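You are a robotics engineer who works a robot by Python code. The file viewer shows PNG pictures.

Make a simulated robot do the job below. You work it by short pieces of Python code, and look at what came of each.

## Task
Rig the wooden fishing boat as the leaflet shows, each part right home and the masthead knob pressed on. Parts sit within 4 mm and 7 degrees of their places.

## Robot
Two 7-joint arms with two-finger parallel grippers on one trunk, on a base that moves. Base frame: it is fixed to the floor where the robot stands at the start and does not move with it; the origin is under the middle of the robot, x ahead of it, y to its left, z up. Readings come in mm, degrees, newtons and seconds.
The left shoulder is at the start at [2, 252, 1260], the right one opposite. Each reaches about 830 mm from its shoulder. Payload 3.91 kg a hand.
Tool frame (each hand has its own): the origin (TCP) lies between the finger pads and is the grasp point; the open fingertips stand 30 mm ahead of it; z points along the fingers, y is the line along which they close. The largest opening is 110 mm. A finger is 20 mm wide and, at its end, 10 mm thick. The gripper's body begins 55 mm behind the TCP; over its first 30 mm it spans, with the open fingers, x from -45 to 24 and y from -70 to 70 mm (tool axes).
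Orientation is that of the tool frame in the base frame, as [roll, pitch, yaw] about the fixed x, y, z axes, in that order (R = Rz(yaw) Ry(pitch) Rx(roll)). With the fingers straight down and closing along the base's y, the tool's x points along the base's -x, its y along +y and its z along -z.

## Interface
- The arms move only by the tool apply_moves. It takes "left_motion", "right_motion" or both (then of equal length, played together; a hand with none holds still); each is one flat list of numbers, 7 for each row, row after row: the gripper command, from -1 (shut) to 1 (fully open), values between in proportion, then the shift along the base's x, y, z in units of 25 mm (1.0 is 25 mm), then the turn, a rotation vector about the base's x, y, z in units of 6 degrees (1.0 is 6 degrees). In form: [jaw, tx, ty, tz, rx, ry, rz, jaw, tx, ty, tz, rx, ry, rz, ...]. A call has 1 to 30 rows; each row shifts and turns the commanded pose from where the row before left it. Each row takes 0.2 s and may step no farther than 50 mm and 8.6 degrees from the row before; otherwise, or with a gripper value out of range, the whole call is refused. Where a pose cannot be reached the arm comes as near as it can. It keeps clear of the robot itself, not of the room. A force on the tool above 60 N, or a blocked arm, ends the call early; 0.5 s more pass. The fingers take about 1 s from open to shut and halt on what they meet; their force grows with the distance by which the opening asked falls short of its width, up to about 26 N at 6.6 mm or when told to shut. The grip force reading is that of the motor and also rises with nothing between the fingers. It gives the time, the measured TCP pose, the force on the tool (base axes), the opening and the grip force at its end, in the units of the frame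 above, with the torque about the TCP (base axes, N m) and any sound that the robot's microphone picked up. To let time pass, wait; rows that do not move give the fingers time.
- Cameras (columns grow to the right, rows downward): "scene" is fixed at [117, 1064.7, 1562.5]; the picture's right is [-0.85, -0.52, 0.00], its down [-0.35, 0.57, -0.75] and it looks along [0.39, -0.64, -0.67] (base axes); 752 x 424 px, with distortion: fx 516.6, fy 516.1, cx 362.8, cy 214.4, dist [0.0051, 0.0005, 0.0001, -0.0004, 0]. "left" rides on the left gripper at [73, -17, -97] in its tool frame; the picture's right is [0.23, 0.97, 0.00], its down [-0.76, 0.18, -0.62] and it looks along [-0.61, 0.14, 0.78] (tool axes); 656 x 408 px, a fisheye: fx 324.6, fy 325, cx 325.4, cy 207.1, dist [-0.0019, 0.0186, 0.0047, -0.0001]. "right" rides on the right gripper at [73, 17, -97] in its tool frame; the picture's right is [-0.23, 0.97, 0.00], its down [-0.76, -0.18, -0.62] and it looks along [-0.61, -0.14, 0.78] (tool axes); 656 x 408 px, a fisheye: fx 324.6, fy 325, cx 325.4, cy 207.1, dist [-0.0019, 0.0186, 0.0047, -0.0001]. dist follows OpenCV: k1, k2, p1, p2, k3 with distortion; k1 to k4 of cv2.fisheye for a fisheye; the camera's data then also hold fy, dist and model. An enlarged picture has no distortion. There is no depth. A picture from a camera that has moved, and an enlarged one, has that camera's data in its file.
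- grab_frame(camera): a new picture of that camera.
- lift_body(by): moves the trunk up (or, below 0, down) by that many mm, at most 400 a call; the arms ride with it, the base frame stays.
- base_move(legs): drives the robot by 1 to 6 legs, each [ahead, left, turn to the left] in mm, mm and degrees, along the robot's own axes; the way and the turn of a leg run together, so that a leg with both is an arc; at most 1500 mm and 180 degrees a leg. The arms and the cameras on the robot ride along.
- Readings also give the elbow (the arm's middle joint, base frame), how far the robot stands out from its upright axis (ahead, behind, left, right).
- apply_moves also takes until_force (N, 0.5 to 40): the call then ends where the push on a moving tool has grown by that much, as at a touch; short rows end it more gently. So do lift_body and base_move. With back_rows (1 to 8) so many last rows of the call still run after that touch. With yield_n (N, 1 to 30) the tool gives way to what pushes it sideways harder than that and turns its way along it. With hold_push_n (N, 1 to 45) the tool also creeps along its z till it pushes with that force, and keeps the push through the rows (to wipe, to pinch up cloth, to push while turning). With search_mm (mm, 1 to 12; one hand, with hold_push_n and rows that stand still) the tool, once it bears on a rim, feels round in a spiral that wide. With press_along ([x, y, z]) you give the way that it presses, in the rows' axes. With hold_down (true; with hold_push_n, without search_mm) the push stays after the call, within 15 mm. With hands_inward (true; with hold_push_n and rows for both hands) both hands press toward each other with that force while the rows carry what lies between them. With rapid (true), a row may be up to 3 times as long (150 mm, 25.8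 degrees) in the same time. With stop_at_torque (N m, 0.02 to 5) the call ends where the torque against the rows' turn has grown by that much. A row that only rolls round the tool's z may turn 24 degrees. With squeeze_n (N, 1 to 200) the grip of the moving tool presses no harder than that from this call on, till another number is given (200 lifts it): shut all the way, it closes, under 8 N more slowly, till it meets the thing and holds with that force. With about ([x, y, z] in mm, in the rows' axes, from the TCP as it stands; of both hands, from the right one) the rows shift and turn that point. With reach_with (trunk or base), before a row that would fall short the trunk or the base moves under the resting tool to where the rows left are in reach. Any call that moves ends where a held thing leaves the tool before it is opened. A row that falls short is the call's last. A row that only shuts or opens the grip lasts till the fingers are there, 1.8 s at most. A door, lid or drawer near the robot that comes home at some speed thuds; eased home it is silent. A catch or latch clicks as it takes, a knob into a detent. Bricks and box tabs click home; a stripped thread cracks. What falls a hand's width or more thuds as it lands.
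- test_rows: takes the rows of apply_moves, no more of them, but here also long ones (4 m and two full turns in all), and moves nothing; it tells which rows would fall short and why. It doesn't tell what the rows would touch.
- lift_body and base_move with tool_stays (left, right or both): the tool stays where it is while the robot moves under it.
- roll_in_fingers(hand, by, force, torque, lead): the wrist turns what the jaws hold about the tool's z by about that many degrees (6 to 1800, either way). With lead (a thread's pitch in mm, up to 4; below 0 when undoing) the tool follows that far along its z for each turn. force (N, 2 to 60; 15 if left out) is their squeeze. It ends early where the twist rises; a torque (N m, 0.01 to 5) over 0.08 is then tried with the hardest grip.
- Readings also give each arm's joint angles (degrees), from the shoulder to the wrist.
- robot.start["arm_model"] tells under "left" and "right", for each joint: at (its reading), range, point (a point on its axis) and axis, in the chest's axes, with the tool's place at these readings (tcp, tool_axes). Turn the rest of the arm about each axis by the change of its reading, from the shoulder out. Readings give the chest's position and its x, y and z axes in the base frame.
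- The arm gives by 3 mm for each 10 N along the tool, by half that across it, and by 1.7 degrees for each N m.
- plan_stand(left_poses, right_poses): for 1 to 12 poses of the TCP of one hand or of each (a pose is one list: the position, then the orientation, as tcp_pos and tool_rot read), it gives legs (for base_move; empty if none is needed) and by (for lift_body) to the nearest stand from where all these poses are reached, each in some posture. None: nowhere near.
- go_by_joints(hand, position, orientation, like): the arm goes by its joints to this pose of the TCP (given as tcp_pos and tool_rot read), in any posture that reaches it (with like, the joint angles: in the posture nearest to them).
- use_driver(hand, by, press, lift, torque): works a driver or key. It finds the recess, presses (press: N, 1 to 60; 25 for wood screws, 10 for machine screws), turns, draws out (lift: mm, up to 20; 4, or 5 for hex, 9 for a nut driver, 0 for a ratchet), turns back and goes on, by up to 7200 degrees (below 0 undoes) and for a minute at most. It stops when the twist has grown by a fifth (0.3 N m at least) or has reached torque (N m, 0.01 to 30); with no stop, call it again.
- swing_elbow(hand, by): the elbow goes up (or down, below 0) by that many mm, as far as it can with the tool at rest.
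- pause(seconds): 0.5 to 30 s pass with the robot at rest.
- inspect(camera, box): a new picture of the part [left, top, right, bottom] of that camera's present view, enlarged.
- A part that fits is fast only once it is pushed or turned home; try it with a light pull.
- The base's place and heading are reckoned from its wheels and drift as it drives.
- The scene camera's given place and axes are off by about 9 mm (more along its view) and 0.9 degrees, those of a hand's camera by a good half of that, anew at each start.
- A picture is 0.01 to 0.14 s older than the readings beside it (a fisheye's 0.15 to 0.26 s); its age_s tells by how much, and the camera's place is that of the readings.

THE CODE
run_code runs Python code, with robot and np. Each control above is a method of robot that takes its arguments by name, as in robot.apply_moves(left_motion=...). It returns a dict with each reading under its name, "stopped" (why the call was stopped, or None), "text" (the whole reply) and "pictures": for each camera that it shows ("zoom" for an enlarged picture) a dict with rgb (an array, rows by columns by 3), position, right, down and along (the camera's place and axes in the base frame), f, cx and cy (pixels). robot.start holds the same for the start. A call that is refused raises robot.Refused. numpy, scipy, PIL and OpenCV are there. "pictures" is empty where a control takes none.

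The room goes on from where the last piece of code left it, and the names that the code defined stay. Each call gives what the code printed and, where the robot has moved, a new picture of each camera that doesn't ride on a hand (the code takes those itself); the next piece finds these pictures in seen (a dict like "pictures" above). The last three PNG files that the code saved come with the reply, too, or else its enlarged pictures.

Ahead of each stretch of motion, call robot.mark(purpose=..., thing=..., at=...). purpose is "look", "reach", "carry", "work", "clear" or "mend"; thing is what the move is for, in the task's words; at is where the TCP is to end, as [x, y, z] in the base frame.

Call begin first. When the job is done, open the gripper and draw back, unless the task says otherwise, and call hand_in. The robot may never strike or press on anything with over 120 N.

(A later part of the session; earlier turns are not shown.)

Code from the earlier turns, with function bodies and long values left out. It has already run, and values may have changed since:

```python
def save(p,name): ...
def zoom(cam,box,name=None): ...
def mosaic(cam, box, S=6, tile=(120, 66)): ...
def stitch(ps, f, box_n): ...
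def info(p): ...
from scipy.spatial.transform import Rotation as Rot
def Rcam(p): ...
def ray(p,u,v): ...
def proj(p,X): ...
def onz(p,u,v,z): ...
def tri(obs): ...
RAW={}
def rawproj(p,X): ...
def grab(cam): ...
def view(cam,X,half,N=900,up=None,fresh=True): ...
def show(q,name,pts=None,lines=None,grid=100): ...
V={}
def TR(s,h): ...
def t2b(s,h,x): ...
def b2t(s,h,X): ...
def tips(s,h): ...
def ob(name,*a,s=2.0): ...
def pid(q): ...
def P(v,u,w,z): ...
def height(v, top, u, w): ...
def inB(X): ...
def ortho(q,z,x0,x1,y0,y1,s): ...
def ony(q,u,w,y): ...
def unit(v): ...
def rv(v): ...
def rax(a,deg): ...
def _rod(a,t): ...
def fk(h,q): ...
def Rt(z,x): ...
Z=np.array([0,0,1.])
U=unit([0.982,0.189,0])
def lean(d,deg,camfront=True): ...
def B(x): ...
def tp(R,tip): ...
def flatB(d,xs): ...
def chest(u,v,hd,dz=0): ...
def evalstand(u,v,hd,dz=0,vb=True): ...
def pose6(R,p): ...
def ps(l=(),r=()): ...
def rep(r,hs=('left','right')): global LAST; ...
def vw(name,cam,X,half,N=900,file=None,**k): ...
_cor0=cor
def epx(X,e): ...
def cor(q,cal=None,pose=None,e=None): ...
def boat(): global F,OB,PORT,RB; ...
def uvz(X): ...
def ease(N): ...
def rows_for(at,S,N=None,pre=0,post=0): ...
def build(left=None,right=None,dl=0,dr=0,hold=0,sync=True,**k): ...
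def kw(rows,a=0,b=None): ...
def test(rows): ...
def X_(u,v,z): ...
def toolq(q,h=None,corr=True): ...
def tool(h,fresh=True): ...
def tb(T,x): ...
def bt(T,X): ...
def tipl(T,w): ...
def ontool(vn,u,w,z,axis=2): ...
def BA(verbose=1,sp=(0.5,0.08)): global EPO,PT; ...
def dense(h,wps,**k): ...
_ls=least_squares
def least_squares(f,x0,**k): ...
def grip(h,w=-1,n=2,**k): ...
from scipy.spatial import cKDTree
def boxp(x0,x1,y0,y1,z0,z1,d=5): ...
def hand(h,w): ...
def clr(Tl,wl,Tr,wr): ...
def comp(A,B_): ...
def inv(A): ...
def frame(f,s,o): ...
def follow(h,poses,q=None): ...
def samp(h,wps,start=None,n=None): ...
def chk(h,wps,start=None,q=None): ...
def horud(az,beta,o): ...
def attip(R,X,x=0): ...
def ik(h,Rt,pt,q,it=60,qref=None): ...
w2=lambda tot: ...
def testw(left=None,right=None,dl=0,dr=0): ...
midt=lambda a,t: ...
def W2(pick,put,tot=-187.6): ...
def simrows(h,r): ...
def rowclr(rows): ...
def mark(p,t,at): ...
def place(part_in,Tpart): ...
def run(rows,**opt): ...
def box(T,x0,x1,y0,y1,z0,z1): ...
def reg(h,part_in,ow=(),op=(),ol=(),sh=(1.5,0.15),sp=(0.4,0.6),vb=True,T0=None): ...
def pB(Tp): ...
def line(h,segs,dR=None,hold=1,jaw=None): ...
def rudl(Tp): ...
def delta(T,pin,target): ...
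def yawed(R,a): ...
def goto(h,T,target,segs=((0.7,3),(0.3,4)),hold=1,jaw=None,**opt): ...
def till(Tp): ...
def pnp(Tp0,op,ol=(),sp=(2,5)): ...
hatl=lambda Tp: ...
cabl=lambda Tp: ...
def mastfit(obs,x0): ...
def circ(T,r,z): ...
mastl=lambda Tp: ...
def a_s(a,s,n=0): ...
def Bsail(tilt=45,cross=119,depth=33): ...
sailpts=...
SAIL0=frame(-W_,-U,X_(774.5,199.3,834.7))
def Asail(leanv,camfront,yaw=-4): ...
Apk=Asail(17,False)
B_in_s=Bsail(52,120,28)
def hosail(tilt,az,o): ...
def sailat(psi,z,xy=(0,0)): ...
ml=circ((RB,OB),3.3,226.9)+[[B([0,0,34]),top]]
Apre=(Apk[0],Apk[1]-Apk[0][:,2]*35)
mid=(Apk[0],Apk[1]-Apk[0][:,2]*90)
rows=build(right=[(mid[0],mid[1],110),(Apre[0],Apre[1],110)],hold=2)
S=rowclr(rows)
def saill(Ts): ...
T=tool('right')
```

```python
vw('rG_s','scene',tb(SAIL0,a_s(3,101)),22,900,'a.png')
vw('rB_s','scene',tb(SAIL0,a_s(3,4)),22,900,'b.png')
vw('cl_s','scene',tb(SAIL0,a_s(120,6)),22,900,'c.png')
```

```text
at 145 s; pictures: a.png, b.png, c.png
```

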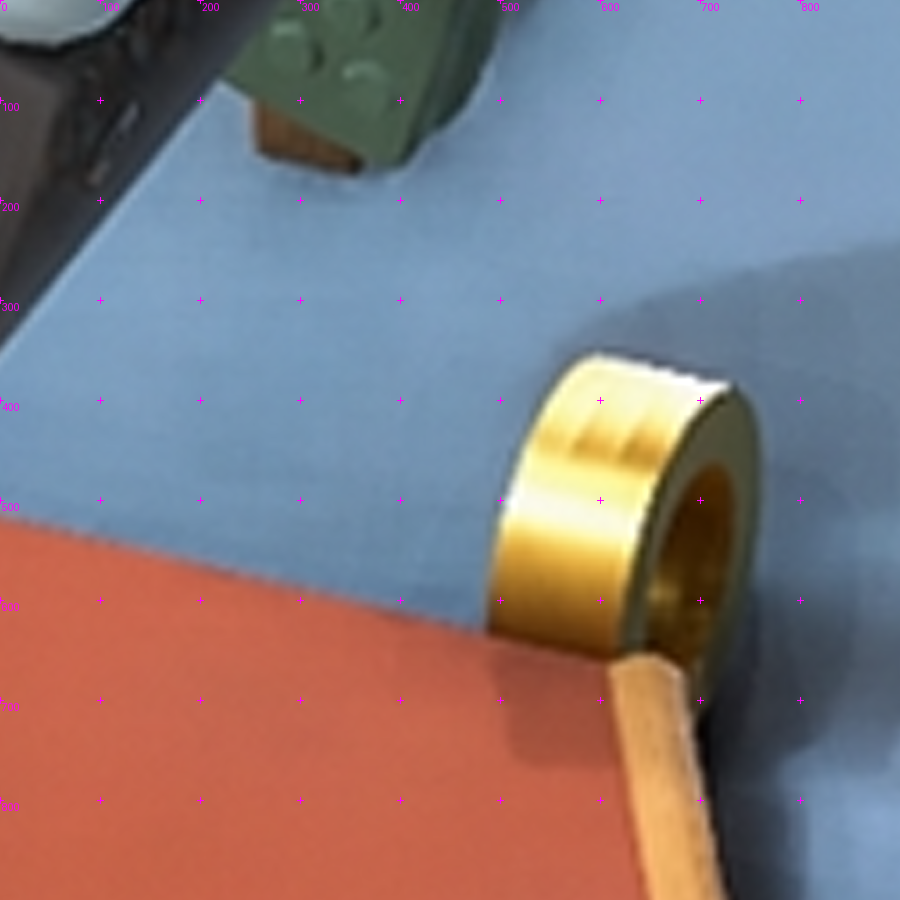

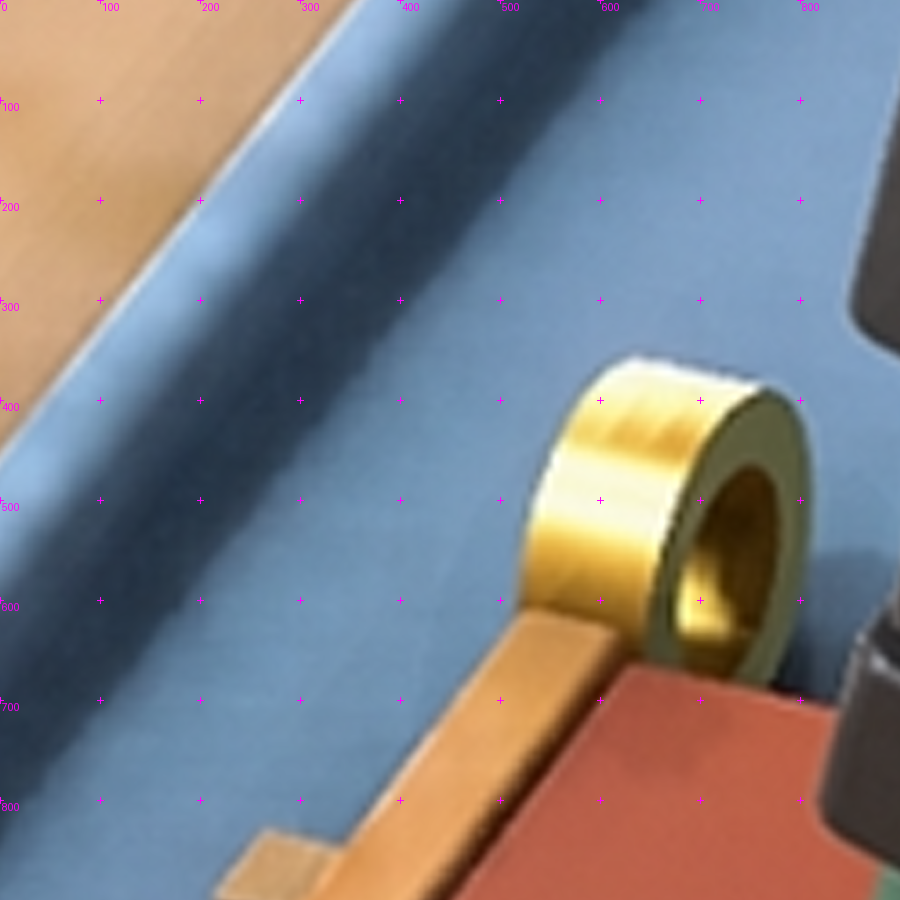

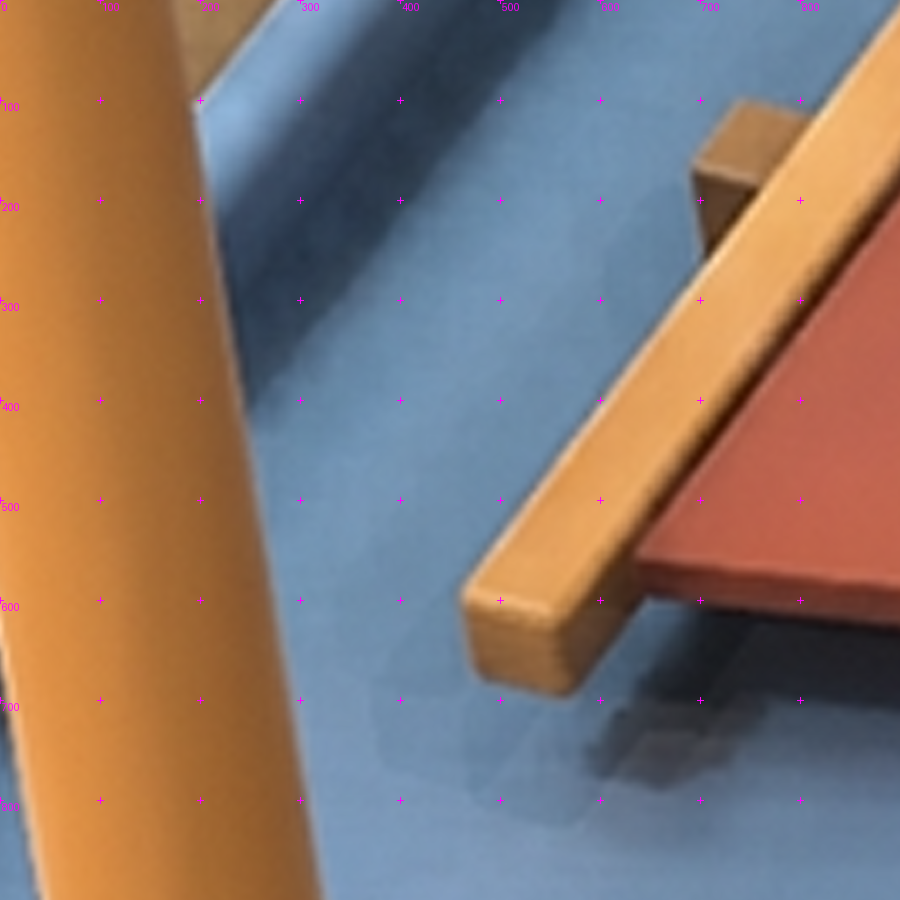

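```python
_ang=np.linspace(0,2*np.pi,181)
def cdist(c,Tp,r,z,pts):
    Q=proj(c,tb(Tp,np.c_[r*np.cos(_ang),r*np.sin(_ang),np.full(181,z)])); cen=Q.mean(0); out=[]
    for p in pts:
        p=np.array(p,float); A_=Q[:-1]; D=Q[1:]-A_; t=np.clip(((p-A_)*D).sum(1)/(D*D).sum(1),0,1); E=p-(A_+t[:,None]*D); i=np.argmin((E*E).sum(1))
        out.append(np.linalg.norm(E[i])*np.sign(E[i]@(A_[i]-cen)))
    return np.array(out)
CO=[('rG_r','o','Gt',[(358,585),(420,641),(540,600),(620,540),(640,349),(520,388),(440,455),(380,530)]),
('rG_r','i','Gt',[(421,552),(462,582),(540,548),(600,490),(626,432),(587,403),(510,432),(450,490)]),
('rG_r','o','Gb',[(510,741),(620,705),(700,645),(750,580)]),
('rB_r','o','Bt',[(272,480),(295,400),(370,310),(500,265),(300,565),(400,613),(500,594),(590,525)]),
('rB_r','i','Bt',[(346,465),(380,378),(485,330),(550,355),(572,410),(540,485),(435,545),(370,520)]),
('rB_r','i','Bb',[(404,535),(440,455),(500,415),(545,408)]),
('rB_r','o','Bb',[(370,660),(470,689),(580,655),(660,585)]),
('rG_s','o','Gt',[(735,388),(762,470),(752,570),(728,655),(680,435),(640,520),(621,620)]),
('rG_s','i','Gt',[(715,462),(733,520),(722,600),(675,505),(652,575)]),
('rG_s','o','Gb',[(595,353),(545,405),(505,490),(486,600)]),
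('rB_s','o','Bt',[(772,388),(812,490),(803,590),(778,670),(710,440),(668,530),(648,630)]),
('rB_s','i','Bt',[(752,463),(780,525),(765,620),(705,515),(678,590)]),
('rB_s','o','Bb',[(635,356),(580,400),(538,490),(520,590)])]
names_=['ro','ri','h','d','ae','bn','bh','t','al','ac','b0']; m0=np.array([9.35,5.7,8.3,96.5,128,3,5.8,1.1,9.3,120,0.0])
def sm(m): return dict(zip(names_,m))
def OPs(M): return [('rB_r',652,428,a_s(M['al'],M['bh'],M['t'])),('cl_r',409,492,a_s(M['ac'],M['bh'],M['t'])),('cl_r',530,409,a_s(M['ae'],M['bh'],-M['bn'])),('cl_r',560,484,a_s(M['ae'],M['bh'],M['bn'])),('cl_r',556,562,a_s(M['ae'],M['b0'],M['bn'])),
 ('rB_s',630,660,a_s(M['al'],M['bh'],M['t'])),('cl_s',636,555,a_s(M['ac'],M['bh'],M['t'])),('cl_s',645,594,a_s(M['ac'],M['bh'],-M['t'])),('cl_s',461,597,a_s(M['ae'],M['b0'],M['bn'])),('cl_s',553,617,a_s(M['ae'],M['bh'],M['bn'])),('cl_s',568,698,a_s(M['ae'],M['bh'],-M['bn'])),('cl_s',476,678,a_s(M['ae'],M['b0'],-M['bn']))]
Tr0=toolq(RAW['right'],'right',corr=False)
def res(x):
    Tp=comp(SAIL0,(rv(np.radians(x[3:6])),x[:3])); M=sm(m0+x[12:]); dR=rv(np.radians(x[9:12])); r=[]
    def cam(v):
        p=_cor0(V[v],None,{})
        if V[v]['cam']=='right': p.update(position=Tr0[1]+x[6:9]+dR@(p['position']-Tr0[1]),right=dR@p['right'],down=dR@p['down'],along=dR@p['along'])
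        return p
    for v,k,f,pts in CO:
        z={'Bb':0,'Bt':M['h'],'Gb':M['d'],'Gt':M['d']+M['h']}[f]; r.append(cdist(cam(v),Tp,M['r'+k],z,pts)/3)
    for v,u,w,xp in OPs(M): r.append((proj(cam(v),tb(Tp,xp))-[u,w])/4)
    r.append(x[:6]/[3,3,3,1,1,1]); r.append(x[6:12]/[1.5,1.5,1.5,.2,.2,.2]); r.append(x[12:]/2)
    return np.concatenate(r)
s=least_squares(res,np.zeros(12+len(m0)))
print(s.x[:12]); SM=sm(m0+s.x[12:]); print({k:round(v,2) for k,v in SM.items()}); print(np.round(s.fun[:-23]*3).astype(int).tolist())
SAIL1=comp(SAIL0,(rv(np.radians(s.x[3:6])),s.x[:3])); print(uvz(SAIL1[1]))
Tr1=(rv(np.radians(s.x[9:12]))@Tr0[0],Tr0[1]+s.x[6:9])
```

```text
[ 1.36 -1.42  0.12  0.76 -0.11 -0.19 -1.69 -0.87  0.55 -0.02  0.31  0.02]
{'ro': np.float64(9.54), 'ri': np.float64(5.8), 'h': np.float64(7.06), 'd': np.float64(95.83), 'ae': np.float64(127.16), 'bn': np.float64(2.59), 'bh': np.float64(6.02), 't': np.float64(1.24), 'al': np.float64(9.3), 'ac': np.float64(120.05), 'b0': np.float64(0.47)}
[2, 0, -2, 1, 1, -3, -7, -4, 3, 0, -5, -5, 1, 2, 0, -2, 1, -1, 1, 0, -1, -2, 2, -1, -2, 1, 2, 0, -3, 1, 0, -1, 1, 0, 3, -3, 0, 2, 2, 1, 7, 1, -2, -2, 0, 0, 1, 1, -1, 3, -1, -1, 0, 2, 0, 0, 3, 0, 3, -1, -1, -2, 1, 1, -4, -1, -1, -1, -2, 1, -1, 4, 1, 2, 2, -2, -2, -1, -2, 4, 0, -3, 0, 3, 1, -3, -2, 1, -3, -1, -6, -2, 1, -1, 7, 4, 4, 3, -2, -3]
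[774.38 197.94 833.28]
at 145 s; pictures: none, as the robot has not moved
```

```python
for a,s_ in ((9.3,58),(109,58),(9.3,76),(106,76)): print(np.round(uvz(tb(SAIL1,a_s(a,s_))),2))
print('hand now',uvz(Tr1[1]))
def Asail2(leanv,z,yaw=-4,u=707.5,v=257.6):
    R=lean(rax(Z,yaw)@U,leanv,False); return attip(R,X_(u,v,z))
for lv in (13,10,7):
    A2=Asail2(lv,828.5); print(lv); testw(right=[(A2[0],A2[1]+Z*15),A2,(A2[0],A2[1]+Z*30)])
```

```text
[716.4  207.35 832.55]
[716.59 307.05 832.88]
[698.4  207.38 832.31]
[698.58 304.08 832.63]
hand now [687.49 257.55 890.73]
13
right hand would fall short: row 1, 2 (row 1: the arm would meet the robot's body; short by 4.0 mm and 1.0 degrees; another posture of the arm reaches the last pose; with reach_with the robot looks for a place from which the rows are in reach)
10
right hand would fall short: row 1, 2 (row 1: the arm would meet the robot's body; short by 8.0 mm and 3.0 degrees; the last pose is in reach with the trunk moved by -50.0 mm; with reach_with the robot looks for a place from which the rows are in reach)
7
right hand would fall short: row 1, 2, 3 (row 1: the arm would meet the robot's body; short by 10.0 mm and 5.0 degrees; the last pose is in reach with the trunk moved by -100.0 mm; with reach_with the robot looks for a place from which the rows are in reach)
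at 145 s; pictures: scene
```

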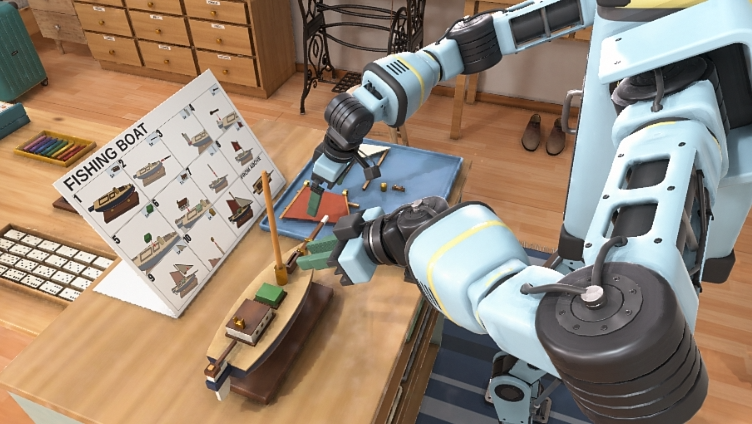

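```python
zc=uvz(tb(SAIL1,a_s(58,67)))[2]
A2=Asail2(17,zc-5.2,v=258.2,u=707.7)
print(uvz(A2[1]-Tr1[1]))
d=A2[1]-Tr1[1]
rows=line('right',[(d*0.4,1),(d*0.4,1),(d*0.2,2)],hold=2)
test(rows)
```

```text
[ 11.46   1.26 -34.65]
6 rows: right hand would fall short: row 4 (row 4: the arm would meet the robot's body; short by 3.0 mm and 0.0 degrees; the last pose is in reach with the trunk moved by -50.0 mm; with reach_with the robot looks for a place from which the rows are in reach)
at 145 s; pictures: scene
```

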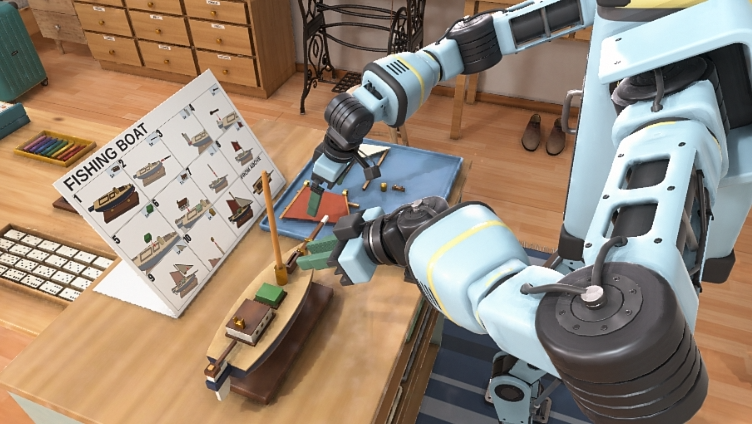

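```python
def rowsto(h,T,target,fr=((0.4,1),(0.4,1),(0.2,2)),hold=2,jaw=None):
    d=target[1]-T[1]; w=np.degrees(Rot.from_matrix(target[0]@T[0].T).as_rotvec())
    return line(h,[(d*f,n) for f,n in fr],dR=w,hold=hold,jaw=jaw)
for lv,yaw in ((18,-4),(19,-4),(20,-4),(18,0),(18,2),(17,3)):
    A2=Asail2(lv,zc-5.1,yaw=yaw,v=258.2+(yaw+4)*-0.2,u=707.7); print(lv,yaw,end=' '); test(rowsto('right',Tr1,A2))
```

```text
18 -4 6 rows: every row is in reach
19 -4 6 rows: every row is in reach
20 -4 6 rows: every row is in reach
18 0 6 rows: every row is in reach
18 2 6 rows: every row is in reach
17 3 6 rows: every row is in reach
at 145 s; pictures: scene
```

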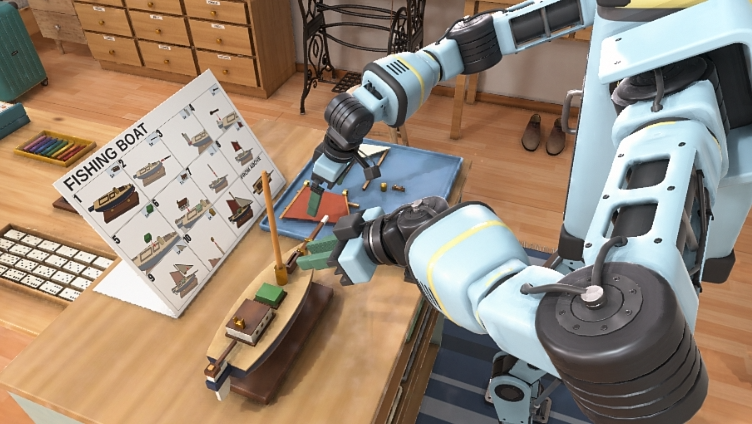

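```python
A2=Asail2(18.6,zc-5.1,yaw=-3,v=258.1,u=707.7)
rows=rowsto('right',Tr1,A2); test(rows)
r=run(rows,until_force=3)
T=tool('right')
def saill(Ts):
    M=SM; L=[]
    for n in (M['t'],-M['t']): L+=[tb(Ts,[a_s(M['al'],M['bh'],n),a_s(M['ac'],M['bh'],n),a_s(90.5,146.5,n),a_s(M['al'],102,n),a_s(M['al'],M['bh'],n)])]
    L+=box(Ts,-M['ae'],-9.3,-M['bn'],M['bn'],M['b0'],M['bh'])
    for z in (0,M['h'],M['d'],M['d']+M['h']): L+=circ(Ts,M['ro'],z)
    for z in (M['h'],M['d']+M['h']): L+=circ(Ts,M['ri'],z)
    return L
vw('s_r2','right',tb(SAIL0,a_s(58,60)),80,1000,'a.png',lines=saill(SAIL1)+tipl(T,109))
vw('s_s2','scene',tb(SAIL0,a_s(108,65)),30,900,'b.png',lines=saill(SAIL1)+tipl(T,109))
print(uvz(T[1]),uvz(A2[1]))
```

```text
6 rows: every row is in reach
t 147.4 stopped stopped in row 6 (right hand): the force on the tool changed by as much as was asked; the commanded pose now lies on the row's line, as far along as the tool got
  right [639.2 386.4 855.9] [-180.    18.8 -172.5] F [-0.5  0.   0.5] w 108.9 g 0.0 q [ 70. -16. -88.  36.  50. -66.  64.]
   ["right joints allow a turn about the tool's z of: [80.0, -240.0]", 'stops so far: 1', "stopped in row 6 (right hand): the force on the tool changed by as much as was asked; the commanded pose now lies on the row's line, as far along as the tool got"]
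[699.5  259.79 856.86] [698.14 258.6  855.92]
at 147 s; pictures: scene, a.png, b.png
```

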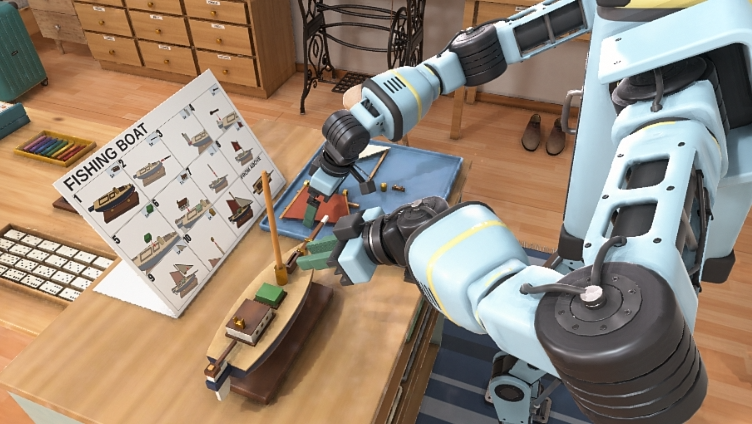

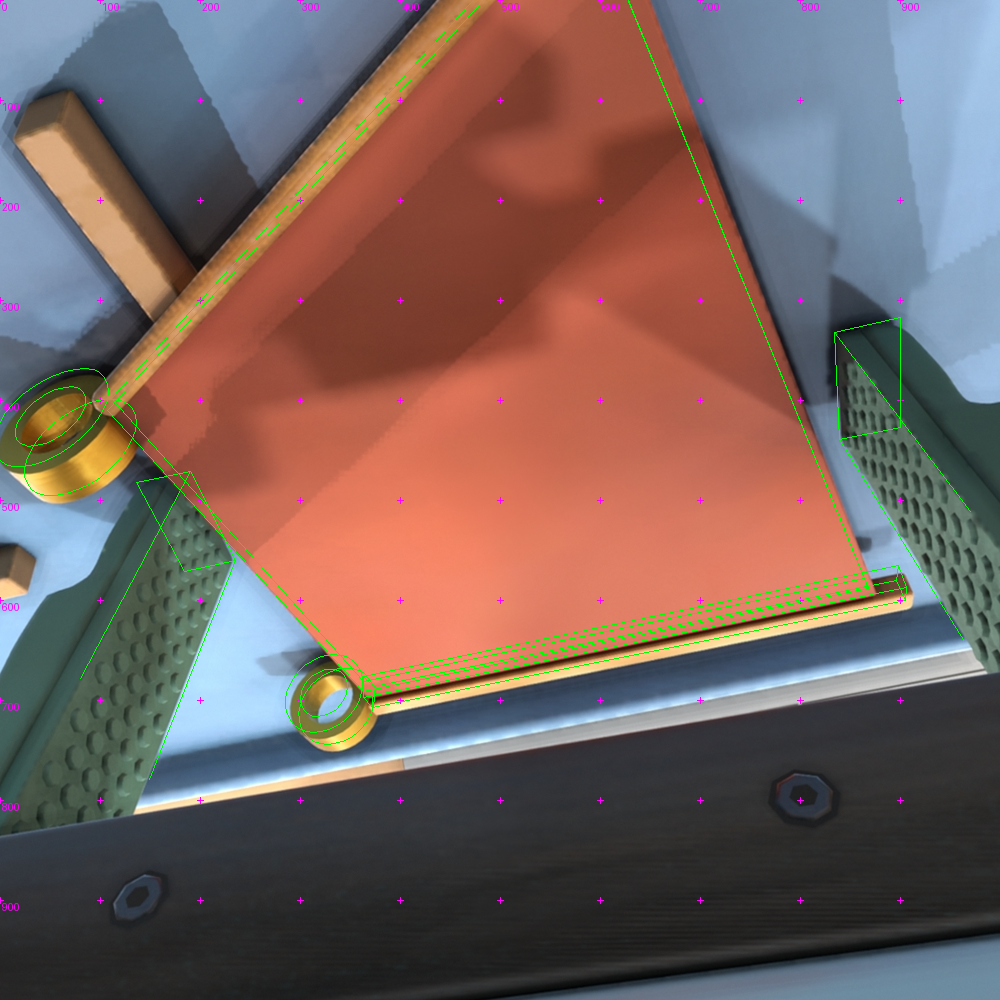

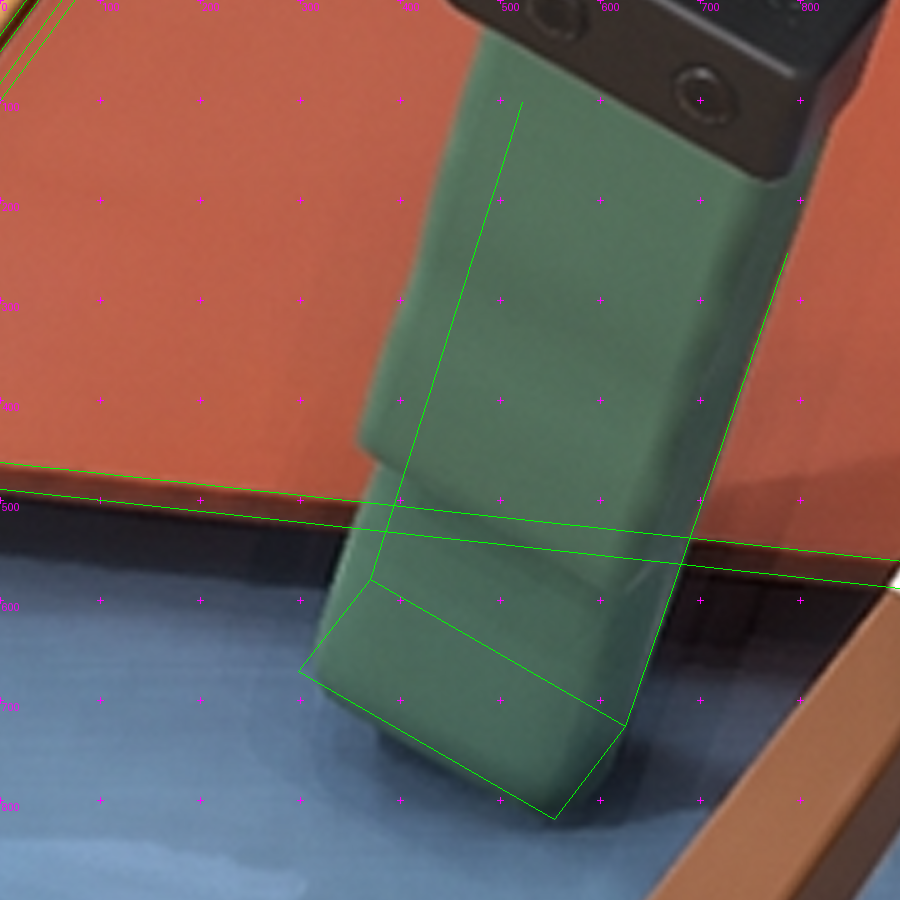

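```python
r=grip('right',-1,2,squeeze_n=20)
T=tool('right')
vw('s_r3','right',tb(SAIL0,a_s(58,60)),80,1000,'a.png',lines=saill(SAIL1)+tipl(T,r['right_gripper_width']))
vw('s_s3','scene',tb(SAIL0,a_s(70,65)),80,1000,'b.png',lines=saill(SAIL1)+tipl(T,r['right_gripper_width']))
```

```text
t 149.4 stopped None
  right [639.2 386.2 862.5] [ 179.9   18.8 -172.5] F [0.5 0.3 0.3] w 98.9 g 17.9 q [ 71. -16. -88.  38.  50. -67.  64.]
   ["right joints allow a turn about the tool's z of: [90.0, -240.0]", 'stops so far: 1']
at 149 s; pictures: scene, a.png, b.png
```

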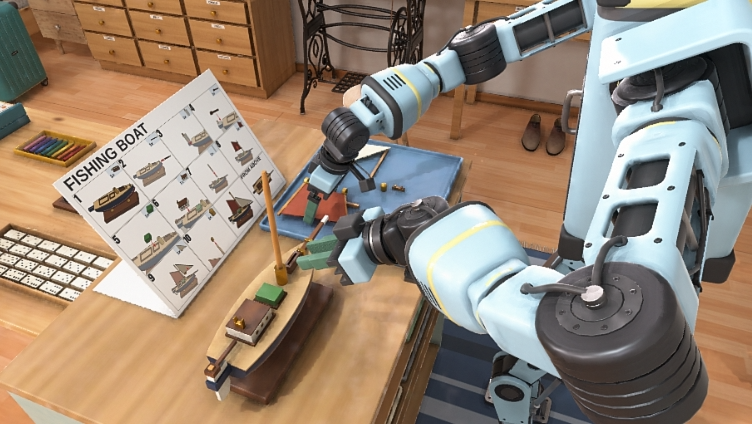

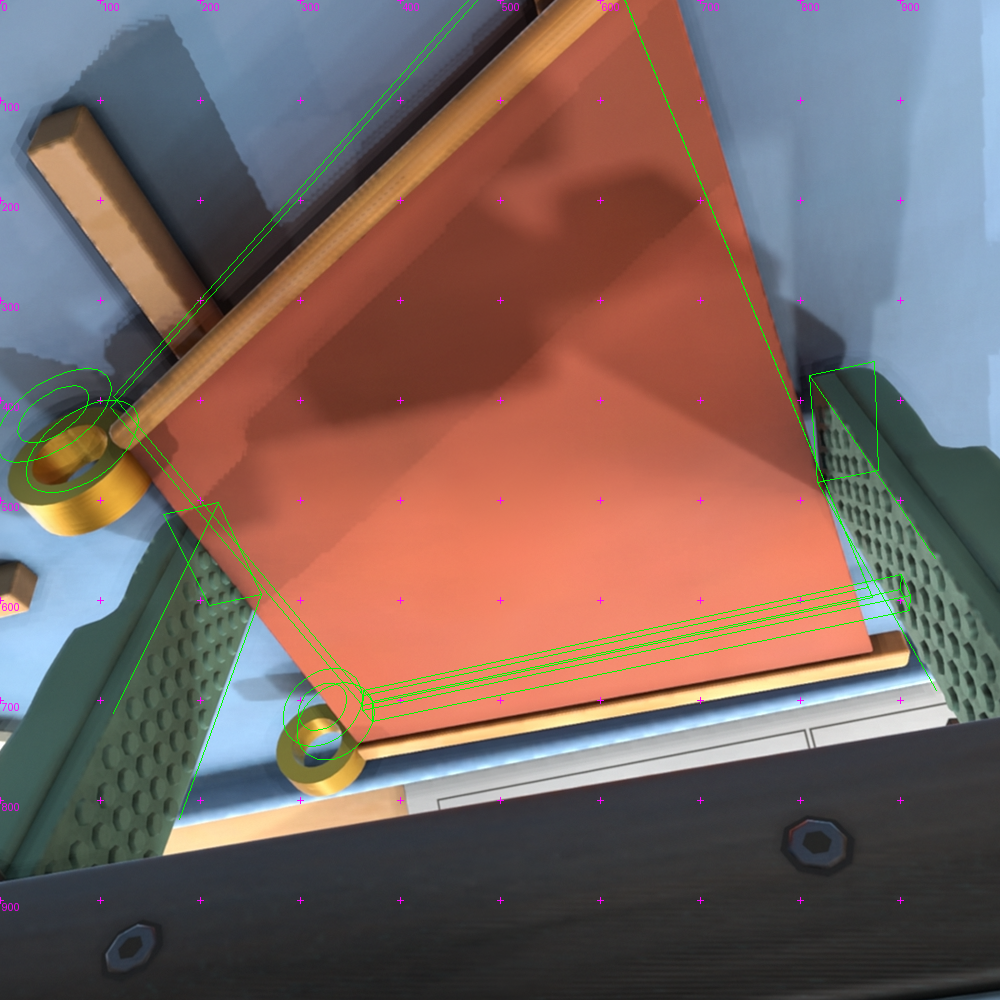

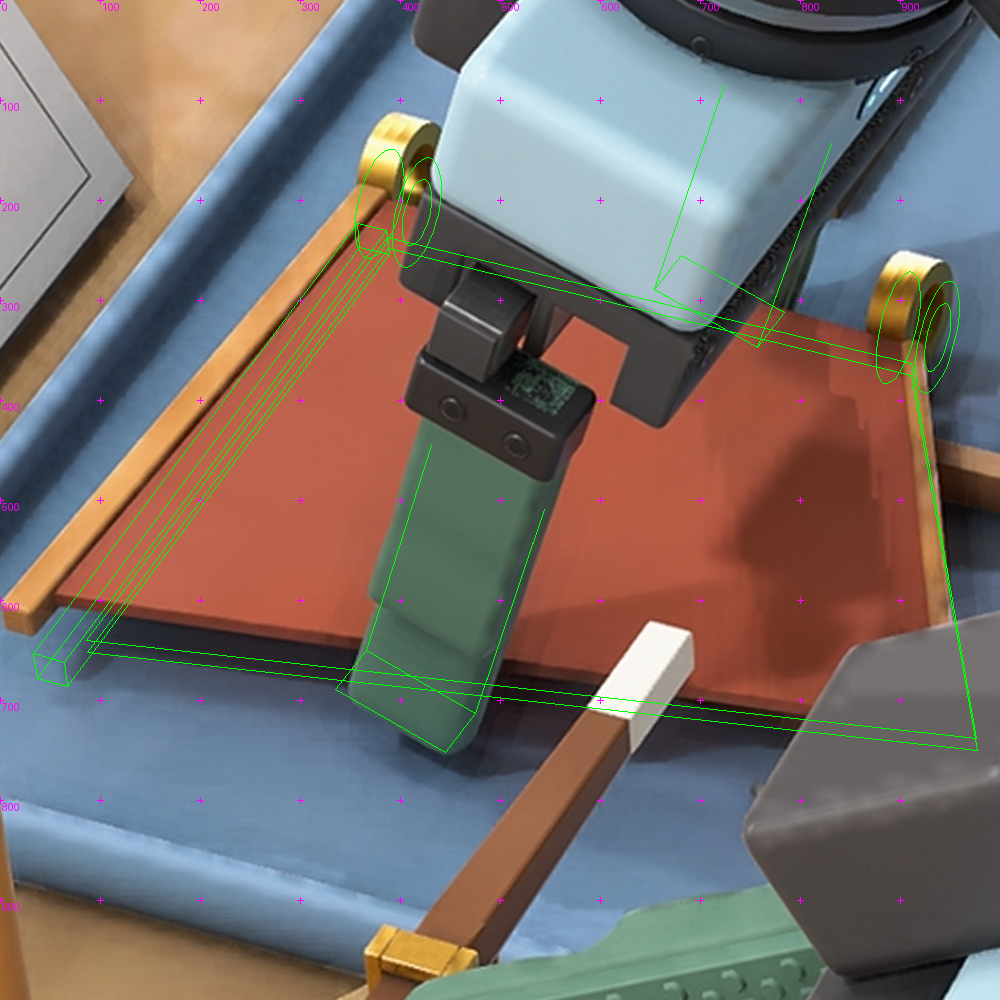

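```python
def reg2(h,part_in,ow=(),op=(),ol=(),oc=(),sh=(1.5,0.15),sp=(0.4,0.6),vb=True,T0=None,so=1.5):
    """as reg, plus oc: (view,r,z,[pixels]) circles about the part's z axis"""
    T0=T0 or toolq(RAW[h],h,corr=False); sp=np.repeat(sp,3) if len(sp)==2 else np.array(sp)
    def un(x):
        dR=rv(np.radians(x[3:6])); T=(dR@T0[0],T0[1]+x[:3]); pin=comp(part_in,(rv(np.radians(x[9:12])),x[6:9])); return dR,T,pin
    def cam(v,x,dR):
        q=V[v]; p=_cor0(q,None,{})
        if q['cam']==h: p.update(position=T0[1]+x[:3]+dR@(p['position']-T0[1]),right=dR@p['right'],down=dR@p['down'],along=dR@p['along'])
        elif q['cam']!='scene': p.update(position=p['position']+x[12:15])
        return p
    def res(x):
        dR,T,pin=un(x); Tp=comp(T,pin); r=[]
        for v,u,w,X in ow: r.append((proj(cam(v,x,dR),PT[X] if isinstance(X,str) else X)-[u,w])/2.5)
        for v,u,w,xp in op: r.append((proj(cam(v,x,dR),tb(Tp,xp))-[u,w])/2.5)
        for v,u,w,a,b in ol:
            c=cam(v,x,dR); A_,B2=proj(c,tb(Tp,a)),proj(c,tb(Tp,b)); d=unit(B2-A_); e=np.array([u,w])-A_; r.append([(d[0]*e[1]-d[1]*e[0])/2.0])
        for v,rr,z,pts in oc: r.append(cdist(cam(v,x,dR),Tp,rr,z,pts)/2.5)
        return np.concatenate(r+[x[:6]/np.repeat(sh,3),x[6:12]/sp,x[12:]/so])
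    s=_ls(res,np.zeros(15),loss='soft_l1',f_scale=2); dR,T,pin=un(s.x)
    if vb: print('hand corr',s.x[:6],'in-hand corr',s.x[6:12],'other',s.x[12:],'\nres px',np.round(s.fun[:-15]*2.5).astype(int).tolist())
    global CAMF; CAMF=lambda v: cam(v,s.x,dR)
    return T,pin,comp(T,pin)
M=SM
def sp_(k,sg=1):
    M=SM
    return {'tack':a_s(M['al'],M['bh'],sg*M['t']),'clew':a_s(M['ac'],M['bh'],sg*M['t']),'eb':a_s(M['ae'],M['b0'],sg*M['bn']),'et':a_s(M['ae'],M['bh'],sg*M['bn']),
            'Gt':a_s(0,M['d']+M['h']),'Gb':a_s(0,M['d']),'Bt':a_s(0,M['h']),'Bb':a_s(0,0)}[k]
pin0=comp(inv(A2),SAIL1)
op=[('s_r3',357,741,sp_('tack')),('s_r3',872,651,sp_('clew')),('s_r3',908,664,sp_('eb')),('s_r3',903,631,sp_('et',-1)),('s_r3',69,455,sp_('Gt')),('s_r3',318,741,sp_('Bt')),
    ('s_s3',57,594,sp_('clew')),('s_s3',383,198,sp_('tack')),('s_s3',3,611,sp_('eb')),('s_s3',27,618,sp_('et')),('s_s3',33,634,sp_('et',-1))]
ol=[('s_s3',850,325,a_s(M['al'],10,M['t']),a_s(M['al'],100,M['t']))]
TA,pinA,Ts=reg2('right',pin0,op=op,ol=ol,sp=(5,5))
print('sail',uvz(Ts[1]),np.round([uvz(Ts[0][:,i]) for i in range(3)],3).tolist())
for y in (-49.5,49.5):
    for x in (-10,10): print('tip corner in sail (x fwd,n,s)',np.round(bt(pinA,[x,y,30]),1))
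```

```text
hand corr [-1.9  -0.34 -0.68 -0.12  0.04  0.1 ] in-hand corr [ 2.58 -0.05  0.78 -0.24 -2.38 -0.06] other [0. 0. 0.] 
res px [2, 1, 1, -1, 0, -1, -1, -3, -1, 1, -1, 1, -3, 0, 1, 1, -3, -5, 3, -3, 1, 5, -1]
sail [774.93 195.77 839.73] [[-0.048, -0.999, -0.003], [-0.01, -0.002, 1.0], [-0.999, 0.048, -0.01]]
tip corner in sail (x fwd,n,s) [-10.2  -2.1  59.5]
tip corner in sail (x fwd,n,s) [-10.4  -8.3  78.6]
tip corner in sail (x fwd,n,s) [-109.2   -2.6   58.6]
tip corner in sail (x fwd,n,s) [-109.4   -8.8   77.7]
at 149 s; pictures: none, as the robot has not moved
```

```python
HS=hosail(22,0,(600,185,1010))
Ah=place(pinA,HS); Bh=comp(HS,B_in_s); Bpre=(Bh[0],Bh[1]-Bh[0][:,2]*48)
print('clr at handover',clr(Bh,16,Ah,99),clr(Bpre,20,Ah,99),clr(Bh,16,Ah,110))
T=tool('right'); Tl=tool('left')
Aup=(T[0],T[1]+Z*50-U*10)
Bmid=(Bpre[0],Bpre[1]-Bh[0][:,2]*60)
rows=build(left=[(Bmid[0],Bmid[1],20),(Bpre[0],Bpre[1],20)],right=[(Aup[0],Aup[1],0,25),(Ah[0],Ah[1],0,30)],hold=2,dl=2)
rows['right'][:,0]=-1
test(rows); S=rowclr(rows)
mastp=B(np.c_[np.zeros(40),np.zeros(40),np.linspace(0,227,40)].T).T if False else np.array([B([0,0,z]) for z in np.linspace(0,227,40)])
print('left-mast',[round(cKDTree(tb(s[:2],hand('left',s[2]))).query(mastp)[0].min()) for s in S['left']])
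print('left-sail',[round(cKDTree(tb(a[:2],hand('left',a[2]))).query(tb(comp(b[:2],pinA),sailpts))[0].min()) for a,b in zip(S['left'],S['right'])])
print('left lowest',[round(tb(s[:2],hand('left',s[2]))[:,2].min()) for s in S['left']])
print('sail lowest',[round(tb(comp(b[:2],pinA),sailpts)[:,2].min()) for b in S['right']])
print('sail max u',[round((tb(comp(b[:2],pinA),sailpts)@U).max()) for b in S['right']])
print(np.round(rows['right'][:,1:],2))
```

```text
clr at handover 18.38048383962845 33.7417653594808 21.723118545324635
21 rows: every row is in reach
hand clearance [163, 165, 169, 165, 163, 163, 163, 163, 161, 148, 132, 117, 104, 93, 83, 70, 58, 48, 45, 45, 45]
left-mast [46, 46, 47, 52, 62, 76, 93, 112, 126, 135, 146, 156, 165, 172, 177, 182, 187, 191, 193, 193, 193]
left-sail [274, 264, 252, 236, 221, 209, 198, 188, 177, 163, 147, 132, 117, 103, 88, 69, 48, 25, 18, 18, 18]
left lowest [966, 966, 968, 976, 984, 989, 991, 993, 996, 999, 1003, 1003, 1004, 1002, 997, 991, 985, 979, 977, 977, 977]
sail lowest [837, 859, 879, 897, 913, 929, 945, 961, 973, 977, 977, 977, 977, 977, 977, 977, 977, 977, 977, 977, 977]
sail max u [777, 772, 762, 748, 733, 716, 699, 682, 668, 664, 664, 664, 664, 664, 664, 664, 664, 664, 664, 664, 664]
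[[-0.06 -0.01  0.29  0.    0.    0.  ]
 [-0.18 -0.06  0.86 -0.    0.02  0.  ]
 [-0.33 -0.29  0.87 -0.05  0.27  0.04]
 [-0.41 -0.41  0.85 -0.07  0.41  0.05]
 [-0.5  -0.56  0.82 -0.1   0.57  0.07]
 [-0.52 -0.6   0.81 -0.11  0.61  0.08]
 [-0.52 -0.6   0.81 -0.11  0.61  0.08]
 [-0.52 -0.6   0.81 -0.11  0.61  0.08]
 [-0.39 -0.45  0.61 -0.08  0.46  0.06]
 [-0.13 -0.15  0.2  -0.03  0.15  0.02]
 [ 0.    0.    0.    0.    0.    0.  ]
 [ 0.    0.    0.    0.    0.    0.  ]
 [ 0.    0.    0.    0.    0.    0.  ]
 [ 0.    0.    0.    0.    0.    0.  ]
 [ 0.    0.    0.    0.    0.    0.  ]
 [ 0.    0.    0.    0.    0.    0.  ]
 [ 0.    0.    0.    0.    0.    0.  ]
 [ 0.    0.    0.    0.    0.    0.  ]
 [ 0.    0.    0.    0.    0.    0.  ]
 [ 0.    0.    0.    0.    0.    0.  ]
 [ 0.    0.    0.    0.    0.    0.  ]]
at 149 s; pictures: scene
```

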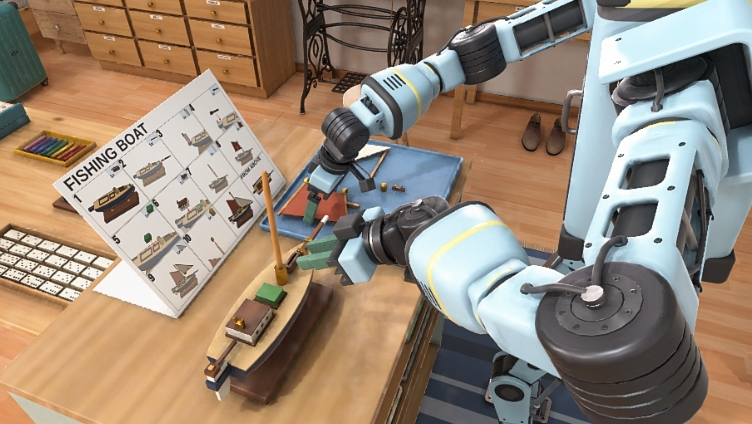

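```python
mark('carry','mainsail',Ah[1])
r=run(rows)
TA=tool('right'); TL=tool('left'); Ts=comp(TA,pinA)
vw('h_r','right',tb(Ts,a_s(58,70)),95,1000,'a.png',lines=saill(Ts)+tipl(TL,20))
vw('h_l','left',tb(Ts,a_s(58,80)),85,1000,'b.png',lines=saill(Ts)+tipl(TL,20))
vw('h_s','scene',tb(Ts,a_s(70,80)),110,1000,'c.png',lines=saill(Ts)+tipl(TL,20))
```

```text
t 154.5 stopped None
  left [ 463.2  355.  1045.9] [-103.8  -17.1 -129.1] F [ 0.8  0.2 -0.7] w 20.7 g 0.0 q [ 37.  59. -63. 136.   6. -22. 155.]
  right [ 550.4  293.9 1033.8] [-179.4   -3.6 -169.6] F [-0.8 -0.4 -0.4] w 98.8 g 17.8 q [  81.    7.  -76.   83.   76. -102.   74.]
   ["left joints allow a turn about the tool's z of: [360.0, -110.0]", "right joints allow a turn about the tool's z of: [100.0, -240.0]", 'stops so far: 1']
at 155 s; pictures: scene, a.png, b.png, c.png
```

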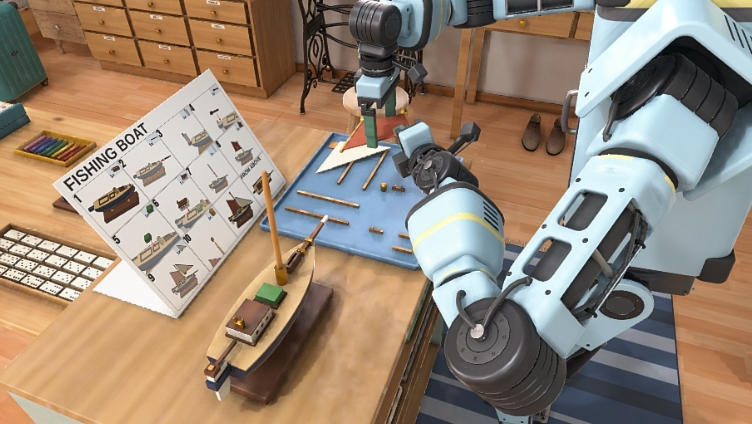

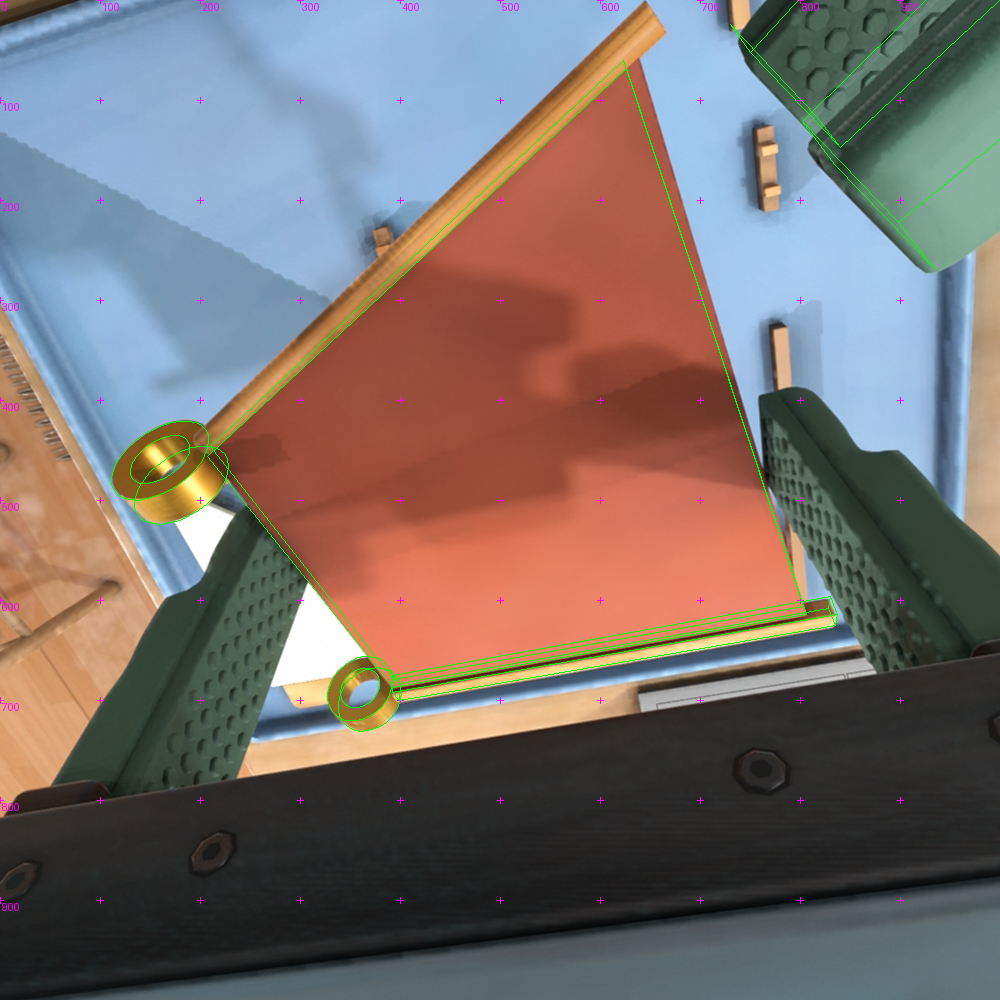

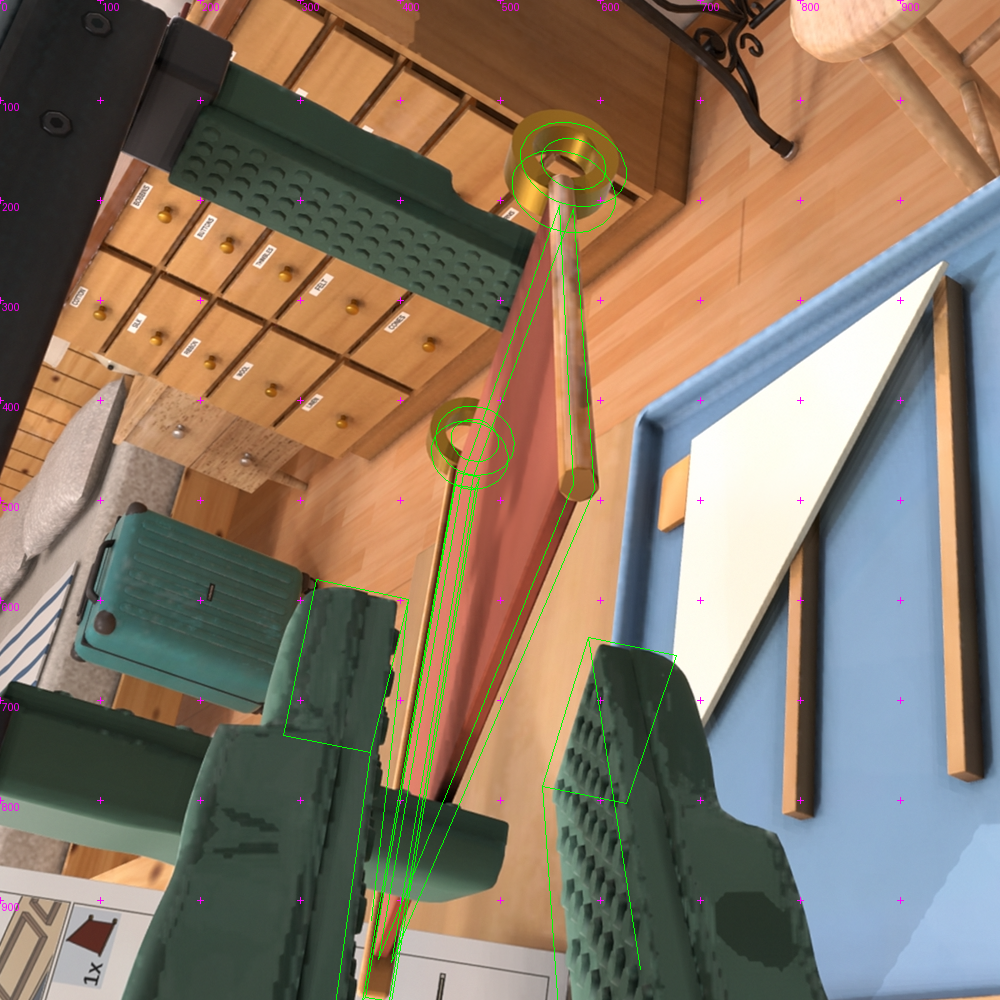

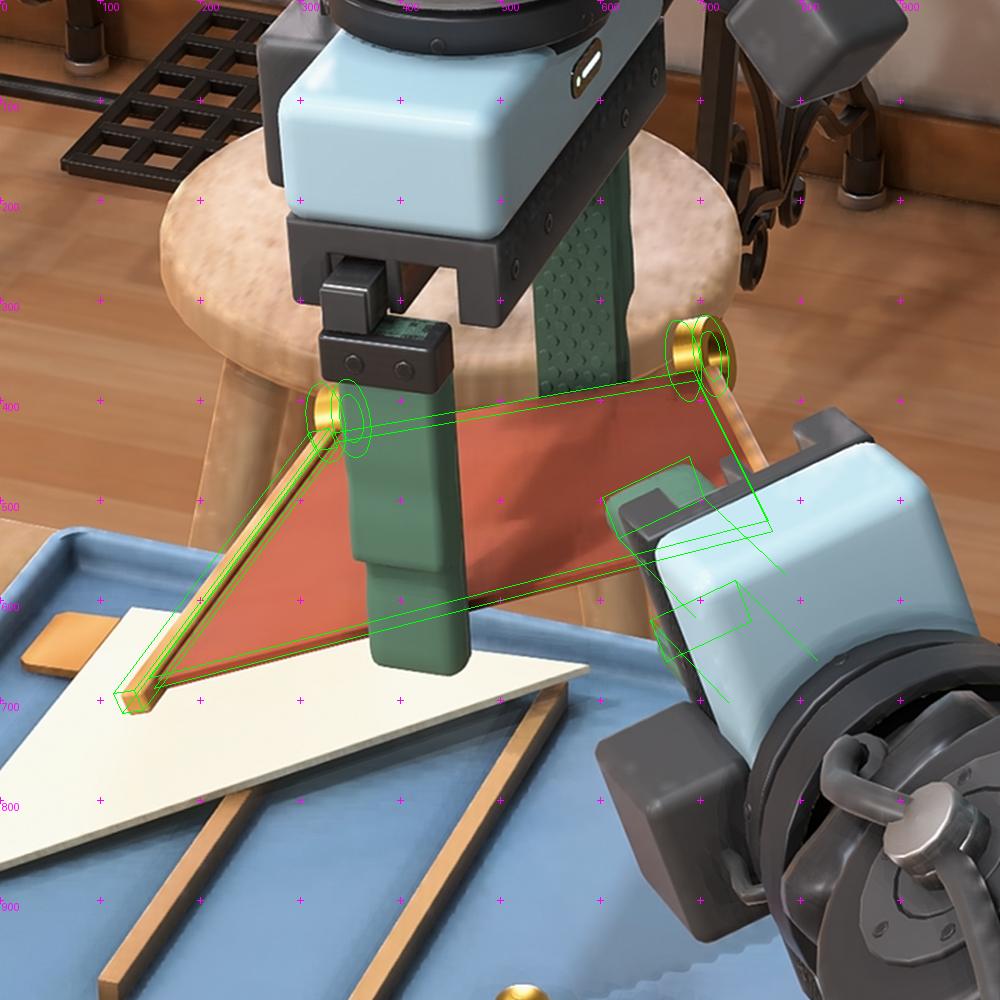

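```python
vw('hG_l','left',tb(Ts,a_s(0,100)),18,900,'a.png',lines=saill(Ts))
vw('hB_l','left',tb(Ts,a_s(0,4)),18,900,'b.png',lines=saill(Ts))
vw('hE_l','left',tb(Ts,a_s(122,4)),18,900,'c.png',lines=saill(Ts))
c=cor(V['h_r'])
def onplane(c,u,w,Tp,n):
    o,d=ray(c,u,w); o2=bt(Tp,o); d2=d@Tp[0]; return o2+d2*(n-o2[1])/d2[1]
print('peak',onplane(c,639,57,Ts,1.24),'gaff end',onplane(c,656,16,Ts,0),onplane(c,646,2,Ts,0),onplane(c,666,32,Ts,0),'gaff start',onplane(c,203,440,Ts,0))
```

```text
peak [-92.09   1.24 147.39] gaff end [-94.67   0.   150.77] [-93.66   0.   152.5 ] [-95.68   0.   148.77] gaff start [ -9.76   0.   104.91]
at 155 s; pictures: a.png, b.png, c.png
```

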